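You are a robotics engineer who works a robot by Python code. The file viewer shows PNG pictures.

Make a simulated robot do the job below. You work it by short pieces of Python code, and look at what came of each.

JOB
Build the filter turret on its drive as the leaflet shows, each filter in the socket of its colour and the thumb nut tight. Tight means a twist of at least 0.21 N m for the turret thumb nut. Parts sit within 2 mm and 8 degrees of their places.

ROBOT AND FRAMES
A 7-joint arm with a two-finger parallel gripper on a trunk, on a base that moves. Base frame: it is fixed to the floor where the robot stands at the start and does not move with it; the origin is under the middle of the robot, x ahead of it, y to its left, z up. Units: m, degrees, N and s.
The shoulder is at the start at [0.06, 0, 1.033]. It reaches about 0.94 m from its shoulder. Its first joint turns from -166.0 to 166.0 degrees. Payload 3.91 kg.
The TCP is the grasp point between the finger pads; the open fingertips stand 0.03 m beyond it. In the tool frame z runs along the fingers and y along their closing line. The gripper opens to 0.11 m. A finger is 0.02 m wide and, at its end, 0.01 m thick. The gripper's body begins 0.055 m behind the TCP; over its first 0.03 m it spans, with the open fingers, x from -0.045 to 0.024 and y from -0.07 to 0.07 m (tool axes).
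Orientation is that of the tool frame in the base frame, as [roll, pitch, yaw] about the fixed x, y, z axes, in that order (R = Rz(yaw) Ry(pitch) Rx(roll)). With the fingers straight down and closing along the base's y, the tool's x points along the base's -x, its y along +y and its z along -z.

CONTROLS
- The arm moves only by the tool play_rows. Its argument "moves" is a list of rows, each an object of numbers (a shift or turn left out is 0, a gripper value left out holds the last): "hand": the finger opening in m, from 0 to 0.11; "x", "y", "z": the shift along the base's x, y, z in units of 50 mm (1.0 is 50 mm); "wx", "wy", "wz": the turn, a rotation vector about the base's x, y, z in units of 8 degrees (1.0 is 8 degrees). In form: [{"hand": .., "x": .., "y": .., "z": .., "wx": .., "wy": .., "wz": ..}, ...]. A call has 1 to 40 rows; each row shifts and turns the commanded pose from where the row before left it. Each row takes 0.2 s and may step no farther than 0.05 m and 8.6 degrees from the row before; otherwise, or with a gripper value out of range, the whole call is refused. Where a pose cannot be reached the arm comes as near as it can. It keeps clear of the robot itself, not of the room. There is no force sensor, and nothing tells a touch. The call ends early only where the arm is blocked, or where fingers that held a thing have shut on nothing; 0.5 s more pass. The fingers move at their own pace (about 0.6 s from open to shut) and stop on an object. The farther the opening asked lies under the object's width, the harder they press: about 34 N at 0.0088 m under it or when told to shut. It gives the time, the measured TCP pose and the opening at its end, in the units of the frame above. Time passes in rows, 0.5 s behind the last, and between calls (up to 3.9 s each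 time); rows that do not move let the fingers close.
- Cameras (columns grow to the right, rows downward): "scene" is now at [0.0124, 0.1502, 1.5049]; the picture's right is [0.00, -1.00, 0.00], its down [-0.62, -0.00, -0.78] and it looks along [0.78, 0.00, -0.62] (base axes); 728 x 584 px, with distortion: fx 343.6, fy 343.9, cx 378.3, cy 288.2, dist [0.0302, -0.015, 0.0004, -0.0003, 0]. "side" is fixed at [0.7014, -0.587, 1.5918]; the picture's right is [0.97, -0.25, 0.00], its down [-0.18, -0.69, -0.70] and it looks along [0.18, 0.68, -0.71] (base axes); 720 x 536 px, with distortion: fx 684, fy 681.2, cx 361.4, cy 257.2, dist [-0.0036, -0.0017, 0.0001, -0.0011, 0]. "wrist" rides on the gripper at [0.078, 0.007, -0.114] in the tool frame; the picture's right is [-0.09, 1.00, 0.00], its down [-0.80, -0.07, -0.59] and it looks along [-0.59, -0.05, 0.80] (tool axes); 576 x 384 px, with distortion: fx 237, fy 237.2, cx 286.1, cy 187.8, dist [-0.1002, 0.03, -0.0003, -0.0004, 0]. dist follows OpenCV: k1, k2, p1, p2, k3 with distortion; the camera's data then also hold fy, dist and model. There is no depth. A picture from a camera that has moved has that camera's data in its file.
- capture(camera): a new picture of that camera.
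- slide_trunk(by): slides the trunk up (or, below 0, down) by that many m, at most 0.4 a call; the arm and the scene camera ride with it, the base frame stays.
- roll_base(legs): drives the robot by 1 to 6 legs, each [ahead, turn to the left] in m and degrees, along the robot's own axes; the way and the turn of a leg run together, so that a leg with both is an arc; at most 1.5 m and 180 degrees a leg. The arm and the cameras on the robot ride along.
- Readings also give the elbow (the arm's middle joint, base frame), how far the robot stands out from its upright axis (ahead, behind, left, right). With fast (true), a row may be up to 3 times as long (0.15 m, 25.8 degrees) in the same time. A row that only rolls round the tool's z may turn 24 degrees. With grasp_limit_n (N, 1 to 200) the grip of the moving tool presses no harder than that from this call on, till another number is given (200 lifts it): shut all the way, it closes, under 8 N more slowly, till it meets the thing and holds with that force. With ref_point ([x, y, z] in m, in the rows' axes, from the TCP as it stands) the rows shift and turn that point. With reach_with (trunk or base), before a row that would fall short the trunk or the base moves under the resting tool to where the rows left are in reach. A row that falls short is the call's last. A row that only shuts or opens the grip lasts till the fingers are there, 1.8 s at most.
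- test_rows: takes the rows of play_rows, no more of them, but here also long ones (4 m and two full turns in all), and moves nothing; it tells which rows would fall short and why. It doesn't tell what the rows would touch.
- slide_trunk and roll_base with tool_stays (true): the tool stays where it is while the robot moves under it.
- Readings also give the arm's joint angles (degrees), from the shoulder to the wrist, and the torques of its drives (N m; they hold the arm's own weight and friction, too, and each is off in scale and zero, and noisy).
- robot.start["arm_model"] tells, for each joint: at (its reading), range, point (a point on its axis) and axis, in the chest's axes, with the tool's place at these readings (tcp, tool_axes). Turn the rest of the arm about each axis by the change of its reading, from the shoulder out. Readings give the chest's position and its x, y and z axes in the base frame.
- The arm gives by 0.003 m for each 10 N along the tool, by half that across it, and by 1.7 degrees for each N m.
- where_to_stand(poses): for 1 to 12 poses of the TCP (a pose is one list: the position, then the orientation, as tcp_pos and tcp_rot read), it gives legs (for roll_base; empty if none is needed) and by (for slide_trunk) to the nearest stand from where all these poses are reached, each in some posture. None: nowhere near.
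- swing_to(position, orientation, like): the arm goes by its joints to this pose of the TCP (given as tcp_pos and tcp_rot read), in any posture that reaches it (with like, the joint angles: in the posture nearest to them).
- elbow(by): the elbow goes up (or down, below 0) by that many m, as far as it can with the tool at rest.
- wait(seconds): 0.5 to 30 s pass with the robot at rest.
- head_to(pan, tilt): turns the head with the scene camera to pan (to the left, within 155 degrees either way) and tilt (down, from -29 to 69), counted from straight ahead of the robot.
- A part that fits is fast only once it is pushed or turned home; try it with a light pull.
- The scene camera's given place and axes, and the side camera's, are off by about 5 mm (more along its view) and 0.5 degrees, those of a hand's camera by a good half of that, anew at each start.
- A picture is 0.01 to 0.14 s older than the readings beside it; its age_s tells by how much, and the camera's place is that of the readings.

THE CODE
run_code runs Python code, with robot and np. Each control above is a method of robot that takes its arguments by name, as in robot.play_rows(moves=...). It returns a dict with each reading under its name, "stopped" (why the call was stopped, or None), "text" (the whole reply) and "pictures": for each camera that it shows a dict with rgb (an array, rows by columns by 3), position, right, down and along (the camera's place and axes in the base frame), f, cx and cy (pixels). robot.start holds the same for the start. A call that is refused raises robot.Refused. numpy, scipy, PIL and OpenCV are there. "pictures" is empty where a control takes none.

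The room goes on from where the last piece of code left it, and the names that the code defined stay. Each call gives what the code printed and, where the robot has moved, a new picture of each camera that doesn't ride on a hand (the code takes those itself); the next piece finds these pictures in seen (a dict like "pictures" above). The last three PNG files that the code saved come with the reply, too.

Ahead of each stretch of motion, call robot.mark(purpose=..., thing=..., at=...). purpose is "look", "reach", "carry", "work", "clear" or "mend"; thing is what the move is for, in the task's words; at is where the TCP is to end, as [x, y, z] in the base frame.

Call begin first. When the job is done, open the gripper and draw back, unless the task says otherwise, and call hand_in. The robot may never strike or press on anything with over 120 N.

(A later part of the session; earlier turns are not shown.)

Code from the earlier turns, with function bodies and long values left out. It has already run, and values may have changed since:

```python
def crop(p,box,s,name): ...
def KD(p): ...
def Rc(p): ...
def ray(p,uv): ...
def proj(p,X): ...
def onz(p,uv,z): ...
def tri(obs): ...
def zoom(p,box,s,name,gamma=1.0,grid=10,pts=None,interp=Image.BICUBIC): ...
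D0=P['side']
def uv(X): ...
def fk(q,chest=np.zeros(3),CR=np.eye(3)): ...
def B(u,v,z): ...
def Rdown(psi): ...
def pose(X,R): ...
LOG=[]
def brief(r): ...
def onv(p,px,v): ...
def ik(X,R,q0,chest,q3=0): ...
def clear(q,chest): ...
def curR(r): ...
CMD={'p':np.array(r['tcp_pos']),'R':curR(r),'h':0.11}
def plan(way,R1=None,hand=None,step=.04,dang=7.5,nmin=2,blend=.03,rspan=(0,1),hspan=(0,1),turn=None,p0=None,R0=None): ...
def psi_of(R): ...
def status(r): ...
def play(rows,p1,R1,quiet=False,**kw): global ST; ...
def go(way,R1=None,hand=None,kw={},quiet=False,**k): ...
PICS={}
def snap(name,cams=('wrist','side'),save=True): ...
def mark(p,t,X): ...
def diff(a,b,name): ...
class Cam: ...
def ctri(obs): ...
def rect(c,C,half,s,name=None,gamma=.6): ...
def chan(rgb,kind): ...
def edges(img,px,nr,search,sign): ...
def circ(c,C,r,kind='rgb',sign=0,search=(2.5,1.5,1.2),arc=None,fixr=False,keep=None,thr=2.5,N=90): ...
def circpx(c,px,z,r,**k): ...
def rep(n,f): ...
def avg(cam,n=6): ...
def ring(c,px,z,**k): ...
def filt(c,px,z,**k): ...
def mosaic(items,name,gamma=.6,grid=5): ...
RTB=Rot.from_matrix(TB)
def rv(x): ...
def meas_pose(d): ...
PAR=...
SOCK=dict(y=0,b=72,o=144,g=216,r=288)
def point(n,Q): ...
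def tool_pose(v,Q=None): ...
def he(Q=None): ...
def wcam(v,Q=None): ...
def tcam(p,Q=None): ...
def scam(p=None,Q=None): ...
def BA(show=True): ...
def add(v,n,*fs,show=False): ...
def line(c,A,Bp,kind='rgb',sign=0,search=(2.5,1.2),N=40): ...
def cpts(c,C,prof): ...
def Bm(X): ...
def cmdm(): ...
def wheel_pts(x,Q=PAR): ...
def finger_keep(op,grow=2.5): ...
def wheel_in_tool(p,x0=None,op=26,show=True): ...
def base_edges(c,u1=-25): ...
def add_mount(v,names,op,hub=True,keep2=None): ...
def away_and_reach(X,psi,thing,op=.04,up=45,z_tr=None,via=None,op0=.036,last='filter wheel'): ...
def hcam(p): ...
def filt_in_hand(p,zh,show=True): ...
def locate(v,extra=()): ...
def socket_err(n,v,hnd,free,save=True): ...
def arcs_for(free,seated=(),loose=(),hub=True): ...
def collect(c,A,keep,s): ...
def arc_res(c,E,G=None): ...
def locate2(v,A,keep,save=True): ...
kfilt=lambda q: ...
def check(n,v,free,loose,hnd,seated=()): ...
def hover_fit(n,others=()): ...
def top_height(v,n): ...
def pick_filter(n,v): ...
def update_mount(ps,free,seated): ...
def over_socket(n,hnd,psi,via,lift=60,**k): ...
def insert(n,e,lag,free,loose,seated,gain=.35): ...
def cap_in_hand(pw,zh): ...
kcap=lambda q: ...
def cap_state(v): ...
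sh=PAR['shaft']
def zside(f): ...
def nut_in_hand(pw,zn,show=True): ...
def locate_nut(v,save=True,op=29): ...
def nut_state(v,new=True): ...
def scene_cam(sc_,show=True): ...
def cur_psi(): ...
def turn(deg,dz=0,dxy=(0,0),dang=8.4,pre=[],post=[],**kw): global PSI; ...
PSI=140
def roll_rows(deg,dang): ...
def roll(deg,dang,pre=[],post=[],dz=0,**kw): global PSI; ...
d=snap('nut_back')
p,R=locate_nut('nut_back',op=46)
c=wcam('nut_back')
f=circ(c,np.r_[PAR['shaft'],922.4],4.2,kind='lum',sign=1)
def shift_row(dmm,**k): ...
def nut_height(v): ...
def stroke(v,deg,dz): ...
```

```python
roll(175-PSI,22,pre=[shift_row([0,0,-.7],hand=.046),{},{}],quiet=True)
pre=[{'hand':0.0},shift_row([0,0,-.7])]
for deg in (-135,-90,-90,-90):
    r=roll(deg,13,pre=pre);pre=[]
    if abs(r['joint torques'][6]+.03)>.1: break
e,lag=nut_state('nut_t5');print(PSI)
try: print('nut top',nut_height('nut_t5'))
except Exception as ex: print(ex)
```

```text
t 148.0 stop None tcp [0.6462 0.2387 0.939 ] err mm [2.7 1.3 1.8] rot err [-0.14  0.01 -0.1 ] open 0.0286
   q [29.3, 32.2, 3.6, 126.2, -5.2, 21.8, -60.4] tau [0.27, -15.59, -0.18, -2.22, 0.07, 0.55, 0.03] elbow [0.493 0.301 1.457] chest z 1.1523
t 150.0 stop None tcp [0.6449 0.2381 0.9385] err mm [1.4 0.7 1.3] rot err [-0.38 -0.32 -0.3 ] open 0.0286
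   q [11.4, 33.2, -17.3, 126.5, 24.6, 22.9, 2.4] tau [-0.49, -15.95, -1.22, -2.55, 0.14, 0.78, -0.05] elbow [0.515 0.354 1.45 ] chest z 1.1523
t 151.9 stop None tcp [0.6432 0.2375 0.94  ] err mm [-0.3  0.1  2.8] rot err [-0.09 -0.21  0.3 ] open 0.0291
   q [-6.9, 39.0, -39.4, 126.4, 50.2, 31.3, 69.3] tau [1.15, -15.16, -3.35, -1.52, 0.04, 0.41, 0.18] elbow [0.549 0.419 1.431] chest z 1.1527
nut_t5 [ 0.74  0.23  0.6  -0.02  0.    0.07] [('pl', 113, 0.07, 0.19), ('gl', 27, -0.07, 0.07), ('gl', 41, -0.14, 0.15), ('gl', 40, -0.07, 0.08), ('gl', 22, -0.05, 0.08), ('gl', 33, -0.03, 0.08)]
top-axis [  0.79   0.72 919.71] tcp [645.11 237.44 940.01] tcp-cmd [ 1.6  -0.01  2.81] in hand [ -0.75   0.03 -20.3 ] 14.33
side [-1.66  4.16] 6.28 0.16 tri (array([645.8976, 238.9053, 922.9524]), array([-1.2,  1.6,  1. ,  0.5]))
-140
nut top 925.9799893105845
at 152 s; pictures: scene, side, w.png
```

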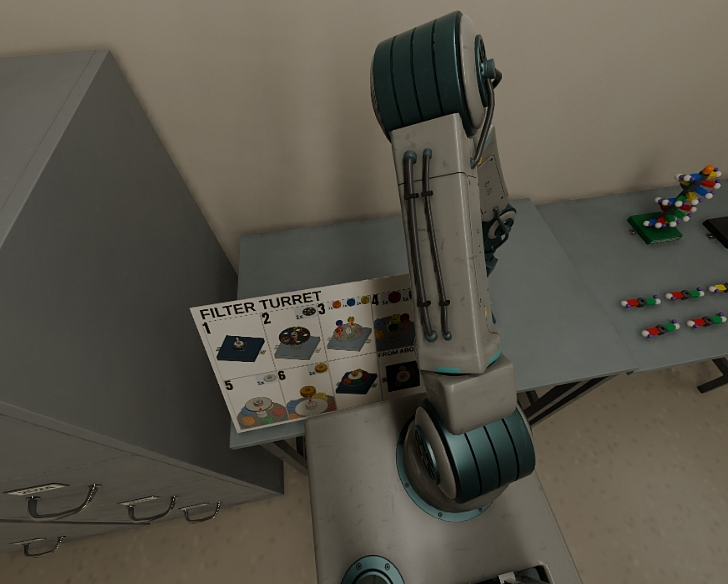

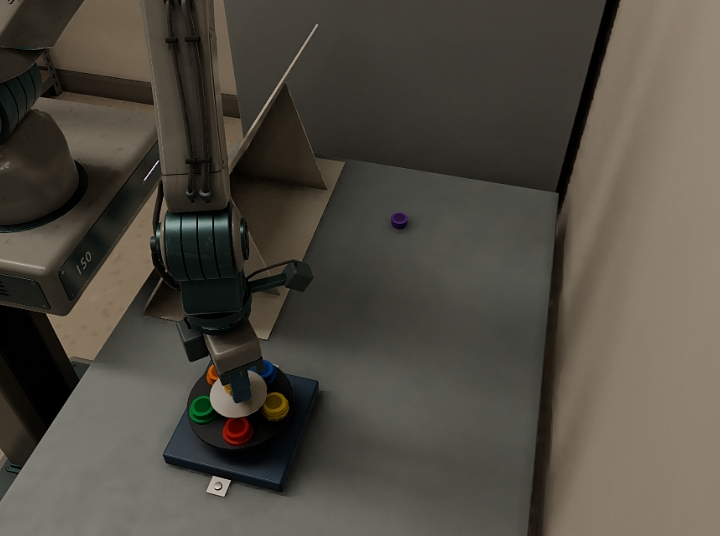

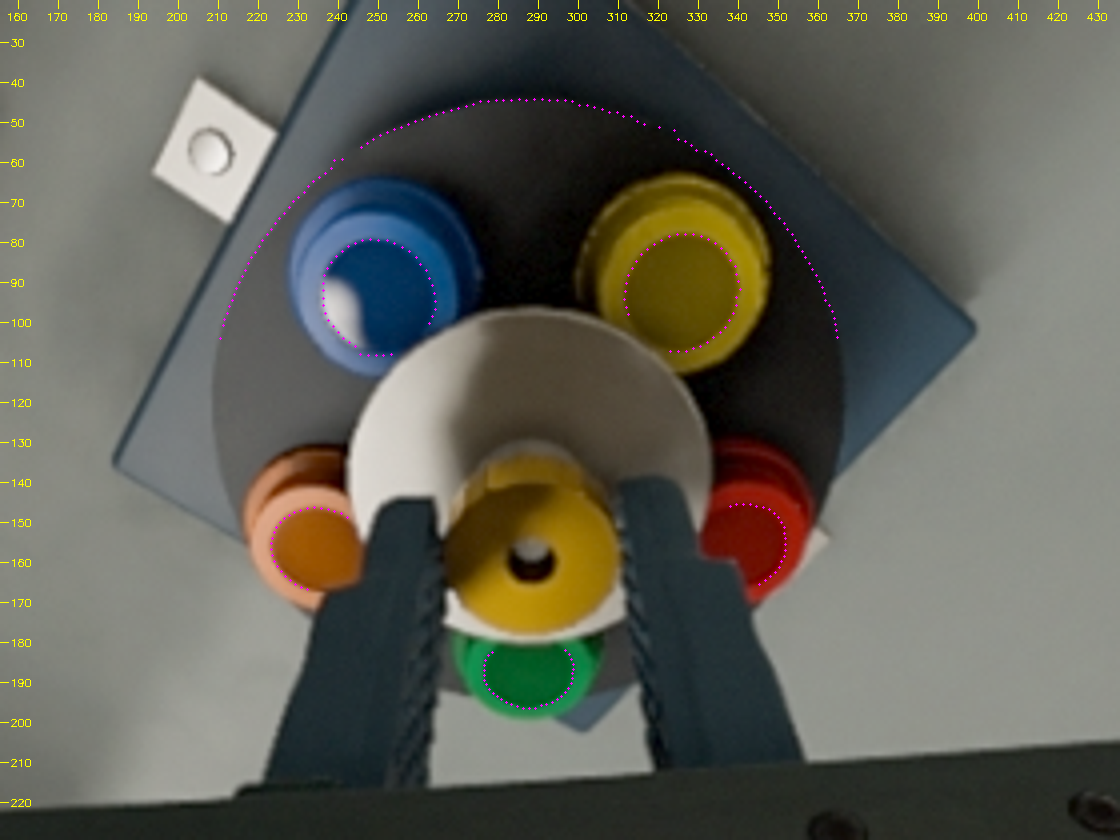

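```python
t7=np.array([l[1]['joint torques'][6] for l in LOG[:-3]]);print('zero',t7.mean(),t7.std());Z7=t7.mean()
pre=[{'hand':0.0}]
for i in range(4):
    r=roll(-5,4,pre=pre,grasp_limit_n=21);pre=[]
    print('twist',r['joint torques'][6]-Z7)
    if r['joint torques'][6]-Z7>.33: break
d=snap('nut_t6')
```

```text
zero -0.025272727272727277 0.033020904973807975
t 153.1 stop None tcp [0.6432 0.2374 0.94  ] err mm [-0.3 -0.   2.8] rot err [ 0.03 -0.22  0.6 ] open 0.0293
   q [-7.7, 39.5, -40.5, 126.3, 51.1, 32.1, 73.3] tau [1.11, -15.72, -3.61, -2.75, 0.26, 0.08, 0.14] elbow [0.549 0.424 1.427] chest z 1.1527
twist 0.1652727272727273
t 154.0 stop None tcp [0.6453 0.2384 0.9397] err mm [1.8 1.  2.5] rot err [ 0.01 -0.22  0.4 ] open 0.0294
   q [-8.6, 40.0, -41.5, 126.3, 52.2, 32.6, 77.5] tau [0.16, -15.18, -3.86, -1.42, 0.0, 0.3, 0.15] elbow [0.552 0.426 1.426] chest z 1.1527
twist 0.17527272727272727
t 155.4 stop None tcp [0.6455 0.2385 0.9397] err mm [2.  1.  2.5] rot err [-0.1  -0.27  0.2 ] open 0.0289
   q [-9.4, 40.5, -42.5, 126.2, 53.4, 33.2, 81.9] tau [0.76, -13.85, -3.09, -2.73, 0.12, 0.06, 0.07] elbow [0.553 0.43  1.426] chest z 1.1527
twist 0.09527272727272729
t 156.3 stop None tcp [0.6454 0.2384 0.9395] err mm [1.9 1.  2.3] rot err [-0.35  0.09  0.1 ] open 0.0285
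   q [-10.5, 41.1, -43.8, 126.2, 54.1, 33.9, 86.6] tau [-0.15, -13.82, -2.91, -1.69, -0.07, 0.7, 0.04] elbow [0.556 0.435 1.422] chest z 1.1527
twist 0.06527272727272727
at 156 s; pictures: scene, side, w.png
```

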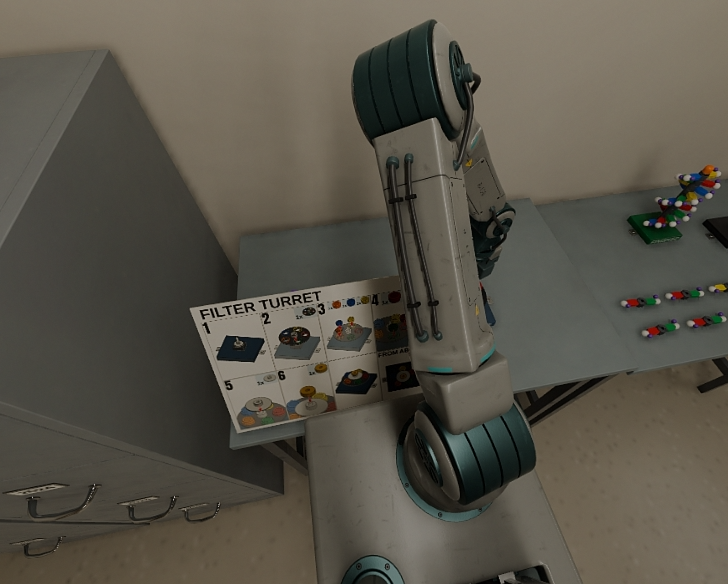

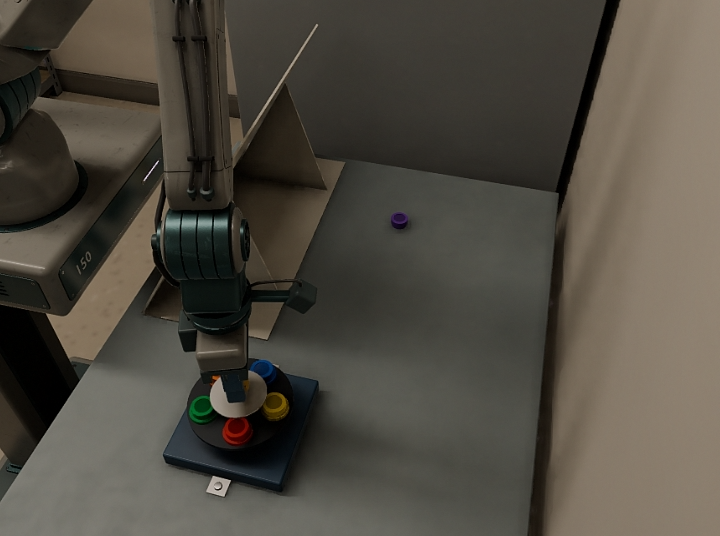

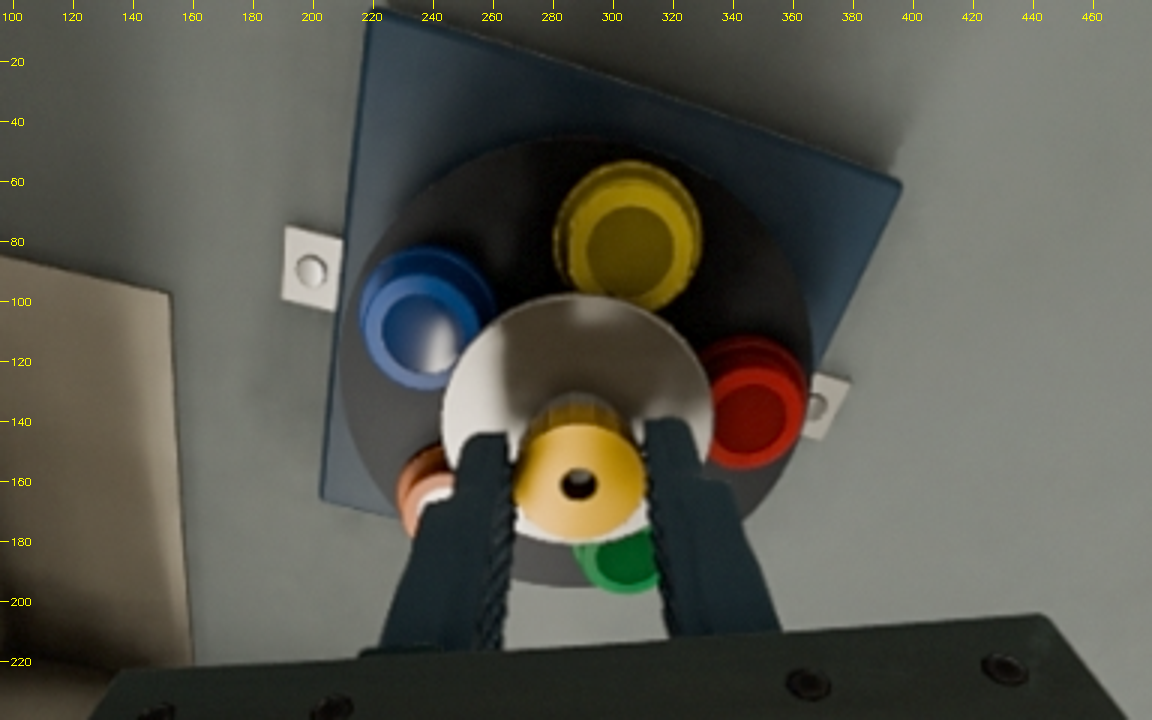

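```python
pre=[{'hand':0.015},{}]
for i in range(4):
    r=roll(-2,4,pre=pre,grasp_limit_n=200);pre=[]
    print('twist',r['joint torques'][6]-Z7)
    if r['joint torques'][6]-Z7>.33: break
d=snap('nut_t7')
```

```text
t 157.7 stop None tcp [0.645  0.2383 0.9395] err mm [1.5 0.9 2.3] rot err [-0.19 -0.06  0.5 ] open 0.0285
   q [-10.6, 41.2, -44.0, 126.3, 54.5, 34.0, 87.7] tau [0.9, -13.46, -3.92, -1.19, 0.08, 0.21, 0.17] elbow [0.556 0.434 1.422] chest z 1.1527
twist 0.1952727272727273
t 158.6 stop None tcp [0.6449 0.2379 0.9394] err mm [1.4 0.4 2.2] rot err [-0.16 -0.15  0.4 ] open 0.0285
   q [-10.8, 41.4, -44.3, 126.3, 55.1, 34.1, 89.2] tau [-0.18, -13.1, -3.05, -1.65, 0.41, 0.09, 0.23] elbow [0.556 0.437 1.42 ] chest z 1.1542
twist 0.25527272727272726
t 159.2 stop None tcp [0.6448 0.2378 0.9394] err mm [1.3 0.4 2.2] rot err [-0.22 -0.37  0.8 ] open 0.0285
   q [-10.9, 41.4, -44.5, 126.4, 55.6, 34.2, 90.5] tau [0.71, -12.69, -3.78, -0.71, 0.13, 0.17, 0.26] elbow [0.556 0.437 1.42 ] chest z 1.1542
twist 0.2852727272727273
t 159.9 stop None tcp [0.6448 0.2378 0.9393] err mm [1.3 0.4 2.1] rot err [-0.2  -0.04  0.7 ] open 0.0285
   q [-11.3, 41.8, -45.0, 126.2, 55.6, 34.7, 92.4] tau [0.12, -13.29, -3.53, -1.81, 0.47, 0.21, 0.3] elbow [0.559 0.438 1.417] chest z 1.1542
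twist 0.32527272727272727
at 160 s; pictures: scene, side, w.png
```

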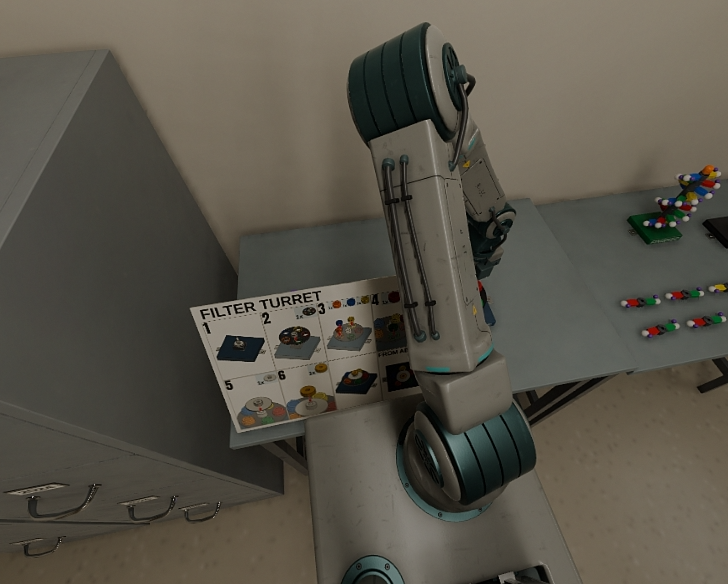

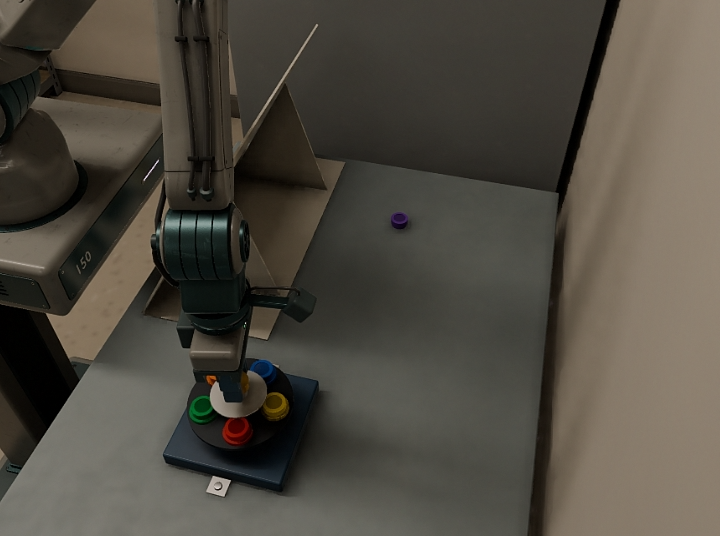

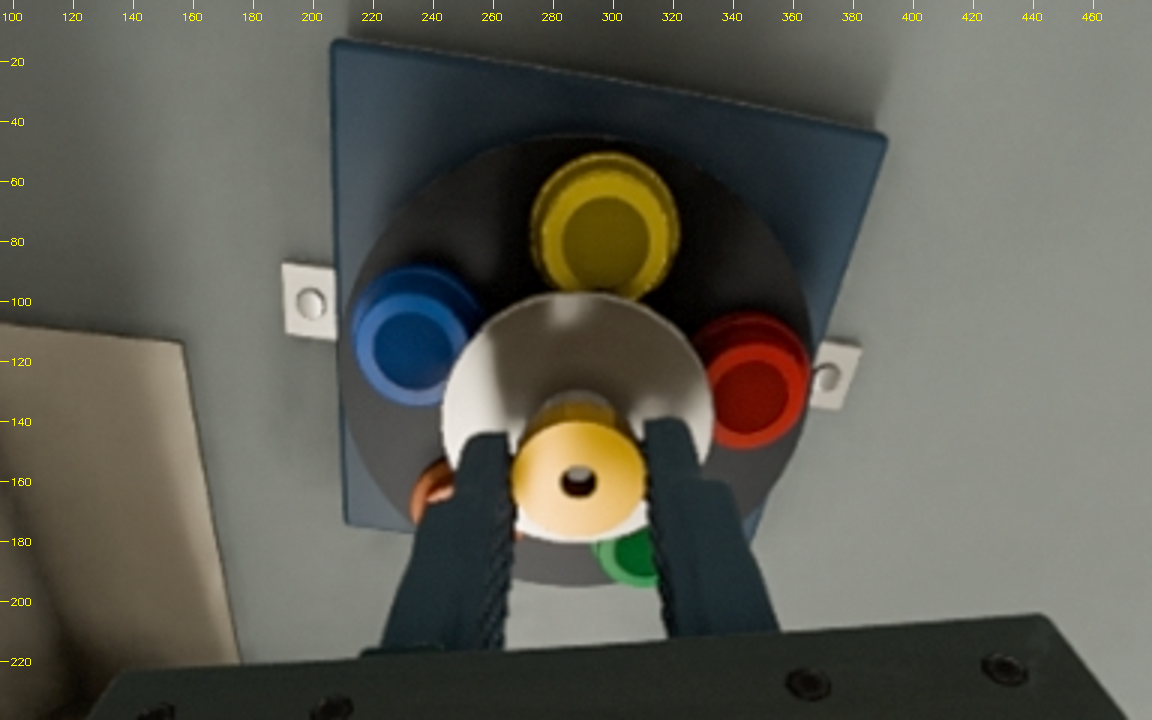

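```python
r=roll(-2,4);print('twist',r['joint torques'][6]-Z7)
d=snap('nut_t8');p,R=locate_nut('nut_t8');print(p,psi_of(RTB.inv()*R),PSI)
```

```text
t 160.7 stop None tcp [0.6447 0.2379 0.9393] err mm [1.2 0.4 2.1] rot err [-0.26 -0.25  0.7 ] open 0.0285
   q [-11.6, 41.8, -45.4, 126.4, 56.2, 34.8, 94.0] tau [0.19, -13.55, -4.01, -1.01, 0.27, 0.37, 0.36] elbow [0.559 0.438 1.417] chest z 1.1542
twist 0.38527272727272727
nut_t8 [-0.2   0.6   0.69  0.03 -0.    0.09] [('pl', 94, -0.0, 0.4), ('gl', 39, -0.04, 0.09), ('gl', 42, -0.08, 0.09), ('gl', 39, -0.02, 0.05), ('gl', 12, -0.06, 0.06)]
[645.0789 237.3294 939.8944] [-169.325    -0.1367   -0.2188] -170
at 161 s; pictures: scene, side, w.png
```

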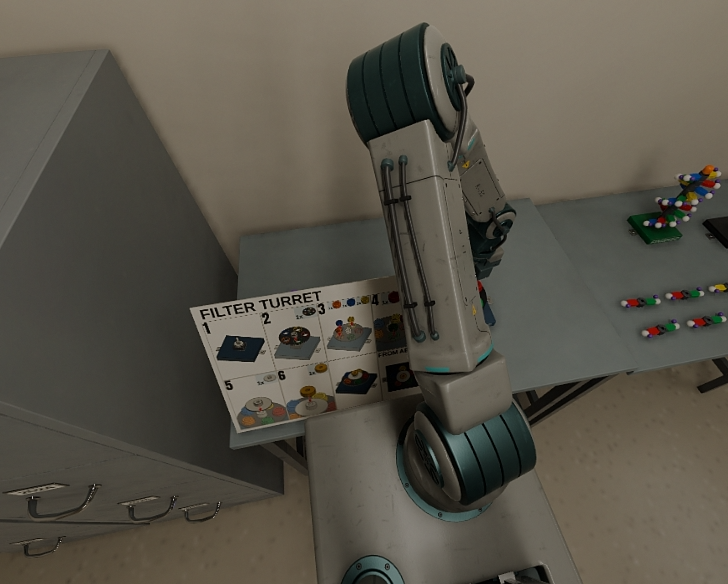

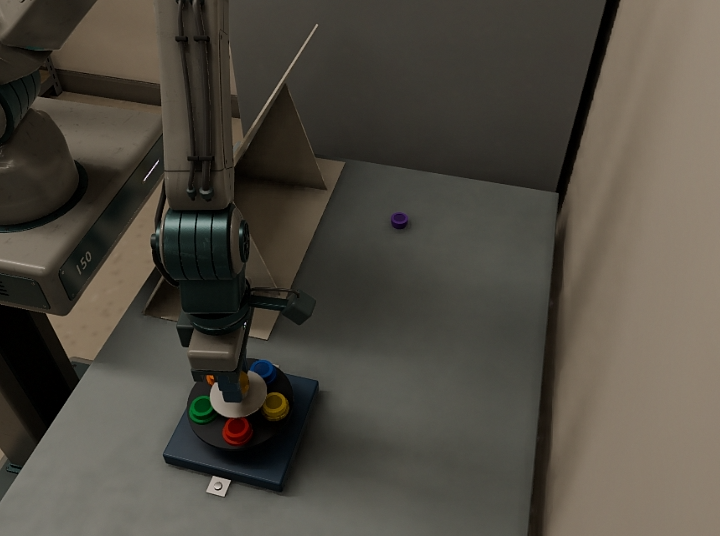

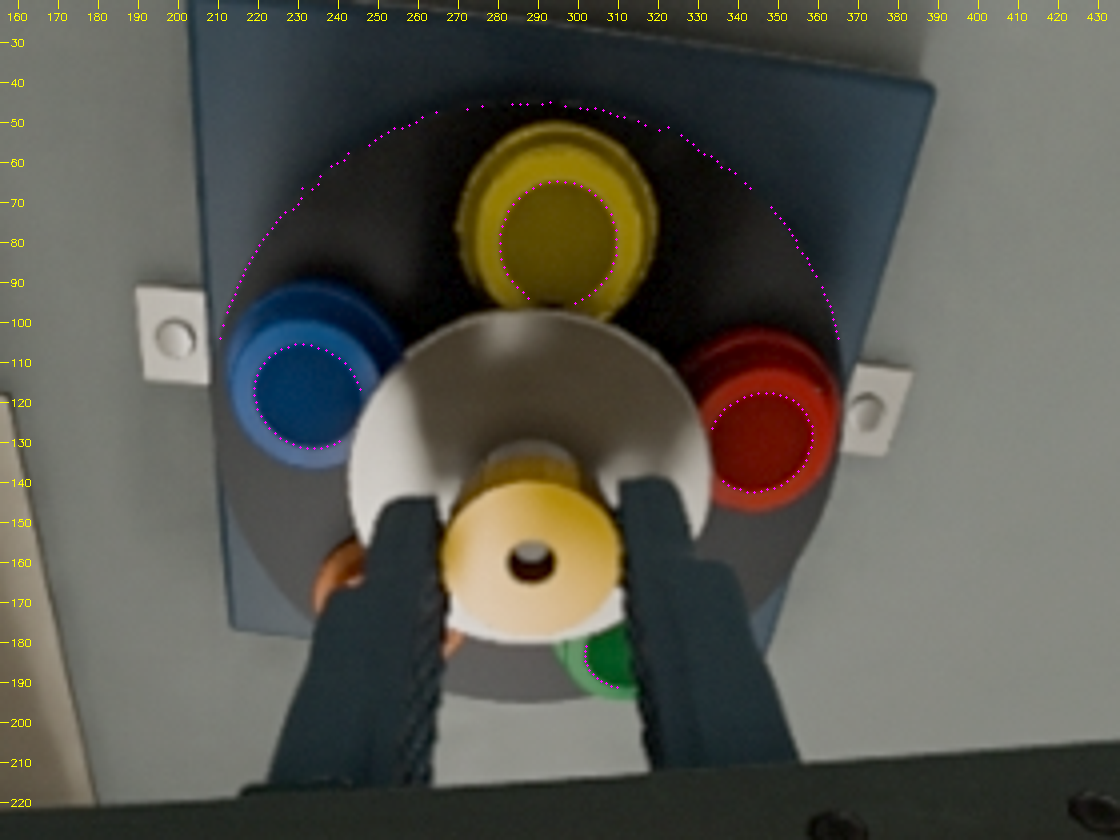

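```python
c0=cmdm();E_=np.array([620,215,1100.])
mark('clear','thumb nut',Bm(E_))
pre=[shift_row([0,0,1.5],hand=.08),{}]
rows,p1,R1=plan([Bm(c0+[0,0,60]),Bm(E_)]);print(robot.test_rows(moves=pre+rows)['text'])
r=play(pre+rows,p1,R1)
d=snap('end');ps3=avg('side');cs=scam(ps3)
print('nut top',nut_height('end'),'expected',903.2+14.7)
f=circ(cs,np.r_[sh,892],33.7,kind='lum',sign=-1,arc=[(180,85)],fixr=True);print('cap disc',zside(f),f['C'][:2]-sh)
for n in 'obyrg':
    a=np.radians(-.45+SOCK[n]);X=np.r_[PAR['shaft']+44*np.array([np.cos(a),np.sin(a)]),PAR['mount'][3]+9.85];b_=circ(cs,X,9.8,search=(1.5,1,1),fixr=True);print(n,(b_['C']-X)[:2].round(2))
zoom(ps3,(160,340,330,500),6,'a.png',.7,grid=0);diff(D0,ps3,'b.png')
```

```text
every row is in reach
t 162.7 stop None tcp [0.6207 0.2174 1.1005] err mm [0.7 2.4 0.5] rot err [-0.14 -0.33 -0.  ] open 0.0801
   q [-29.4, 25.5, -71.9, 123.3, 31.2, 52.4, 110.1] tau [0.9, -9.26, -3.58, -6.08, 0.09, 0.05, -0.07] elbow [0.455 0.464 1.493] chest z 1.1539
nut top 918.6639188725821 expected 917.9000000000001
cap disc 892.0801746200929 [-0.1311 -0.0162]
o [-0.15  0.08]
b [-0.47  0.15]
y [0.16 0.53]
r [0.05 0.68]
g [0.21 0.66]
at 163 s; pictures: scene, side, w.png, a.png, b.png
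```

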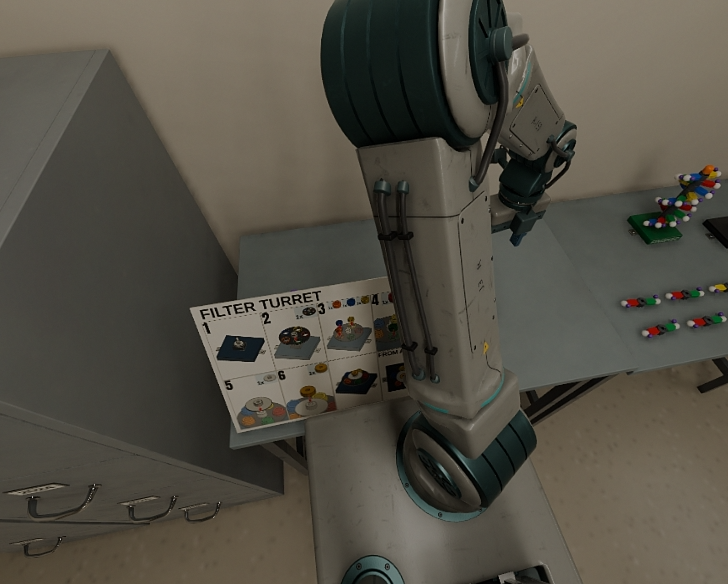

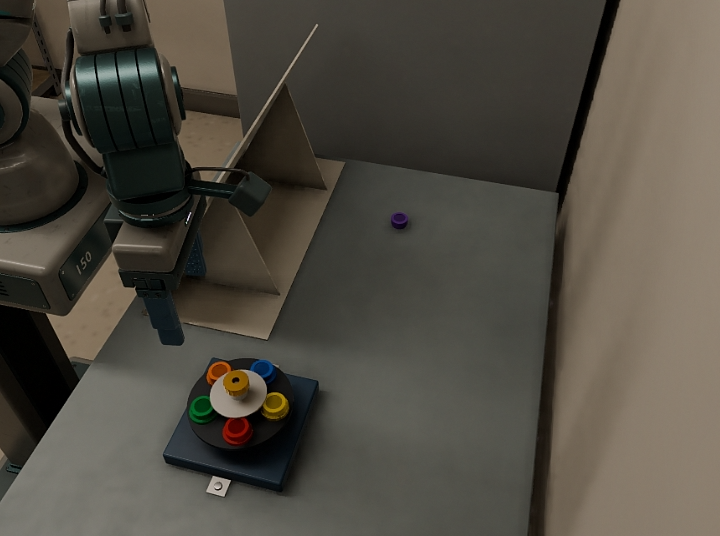

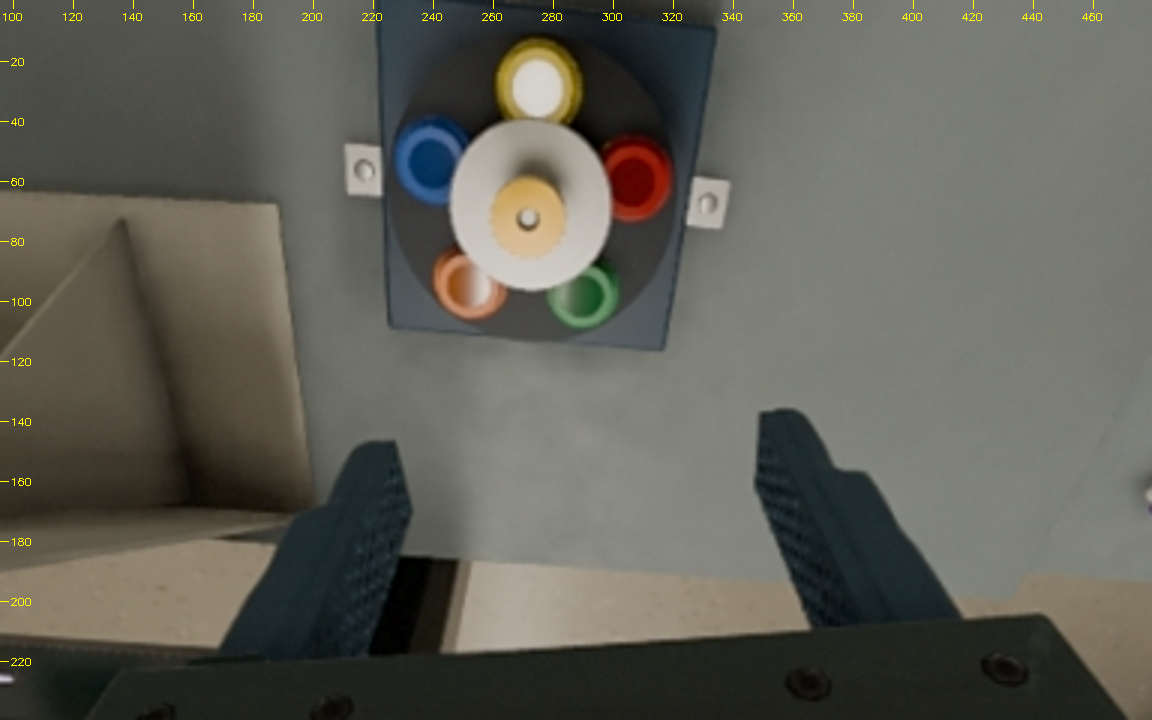

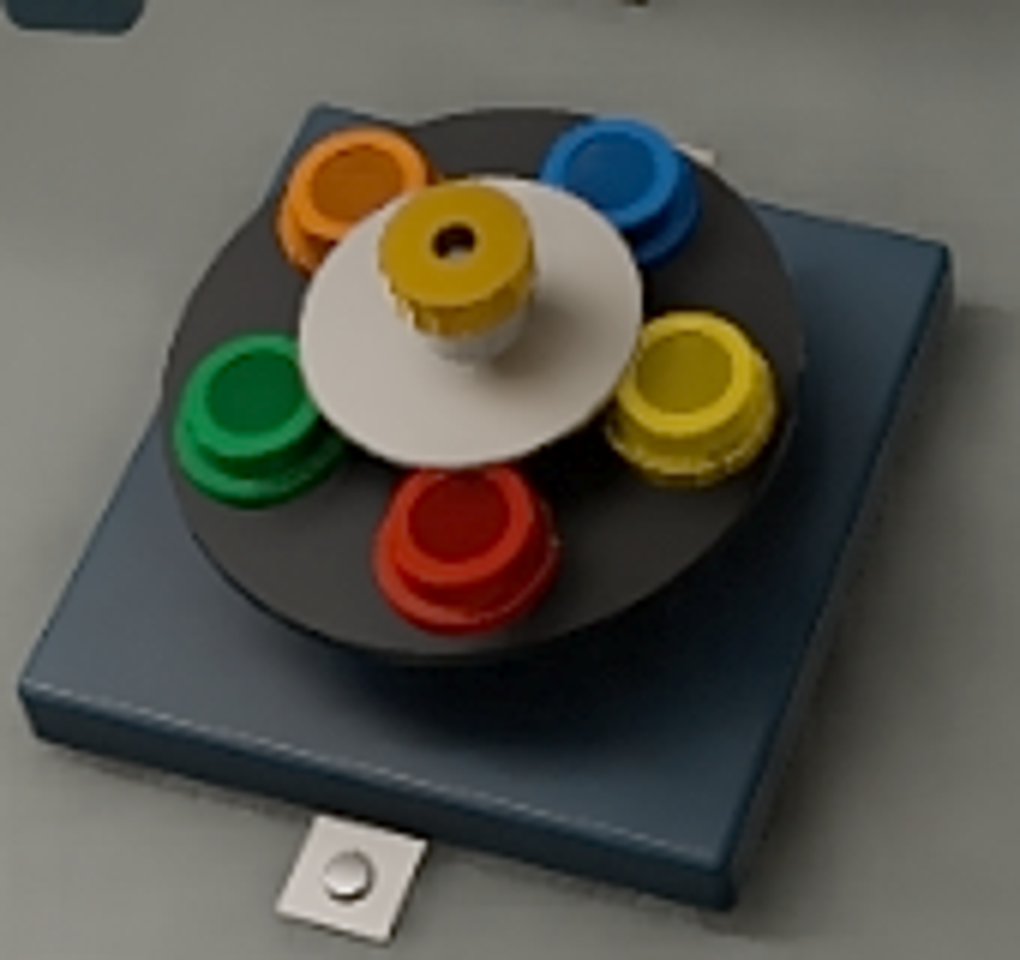

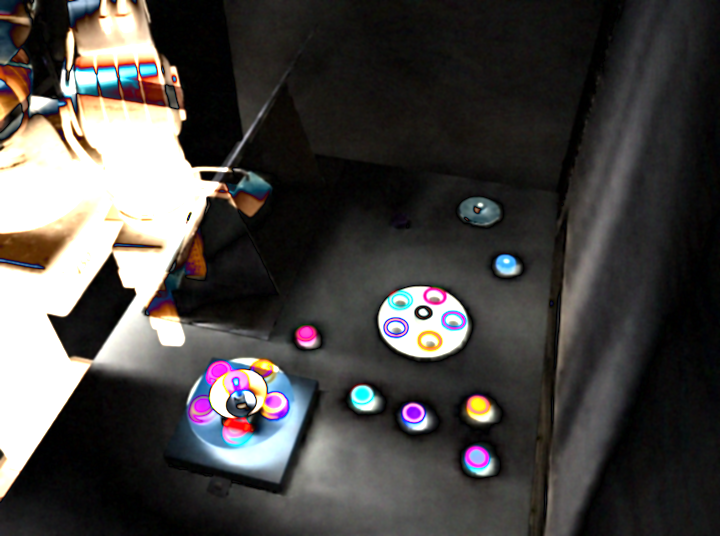

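Request:
hand_in()

```text
Handed in.
```

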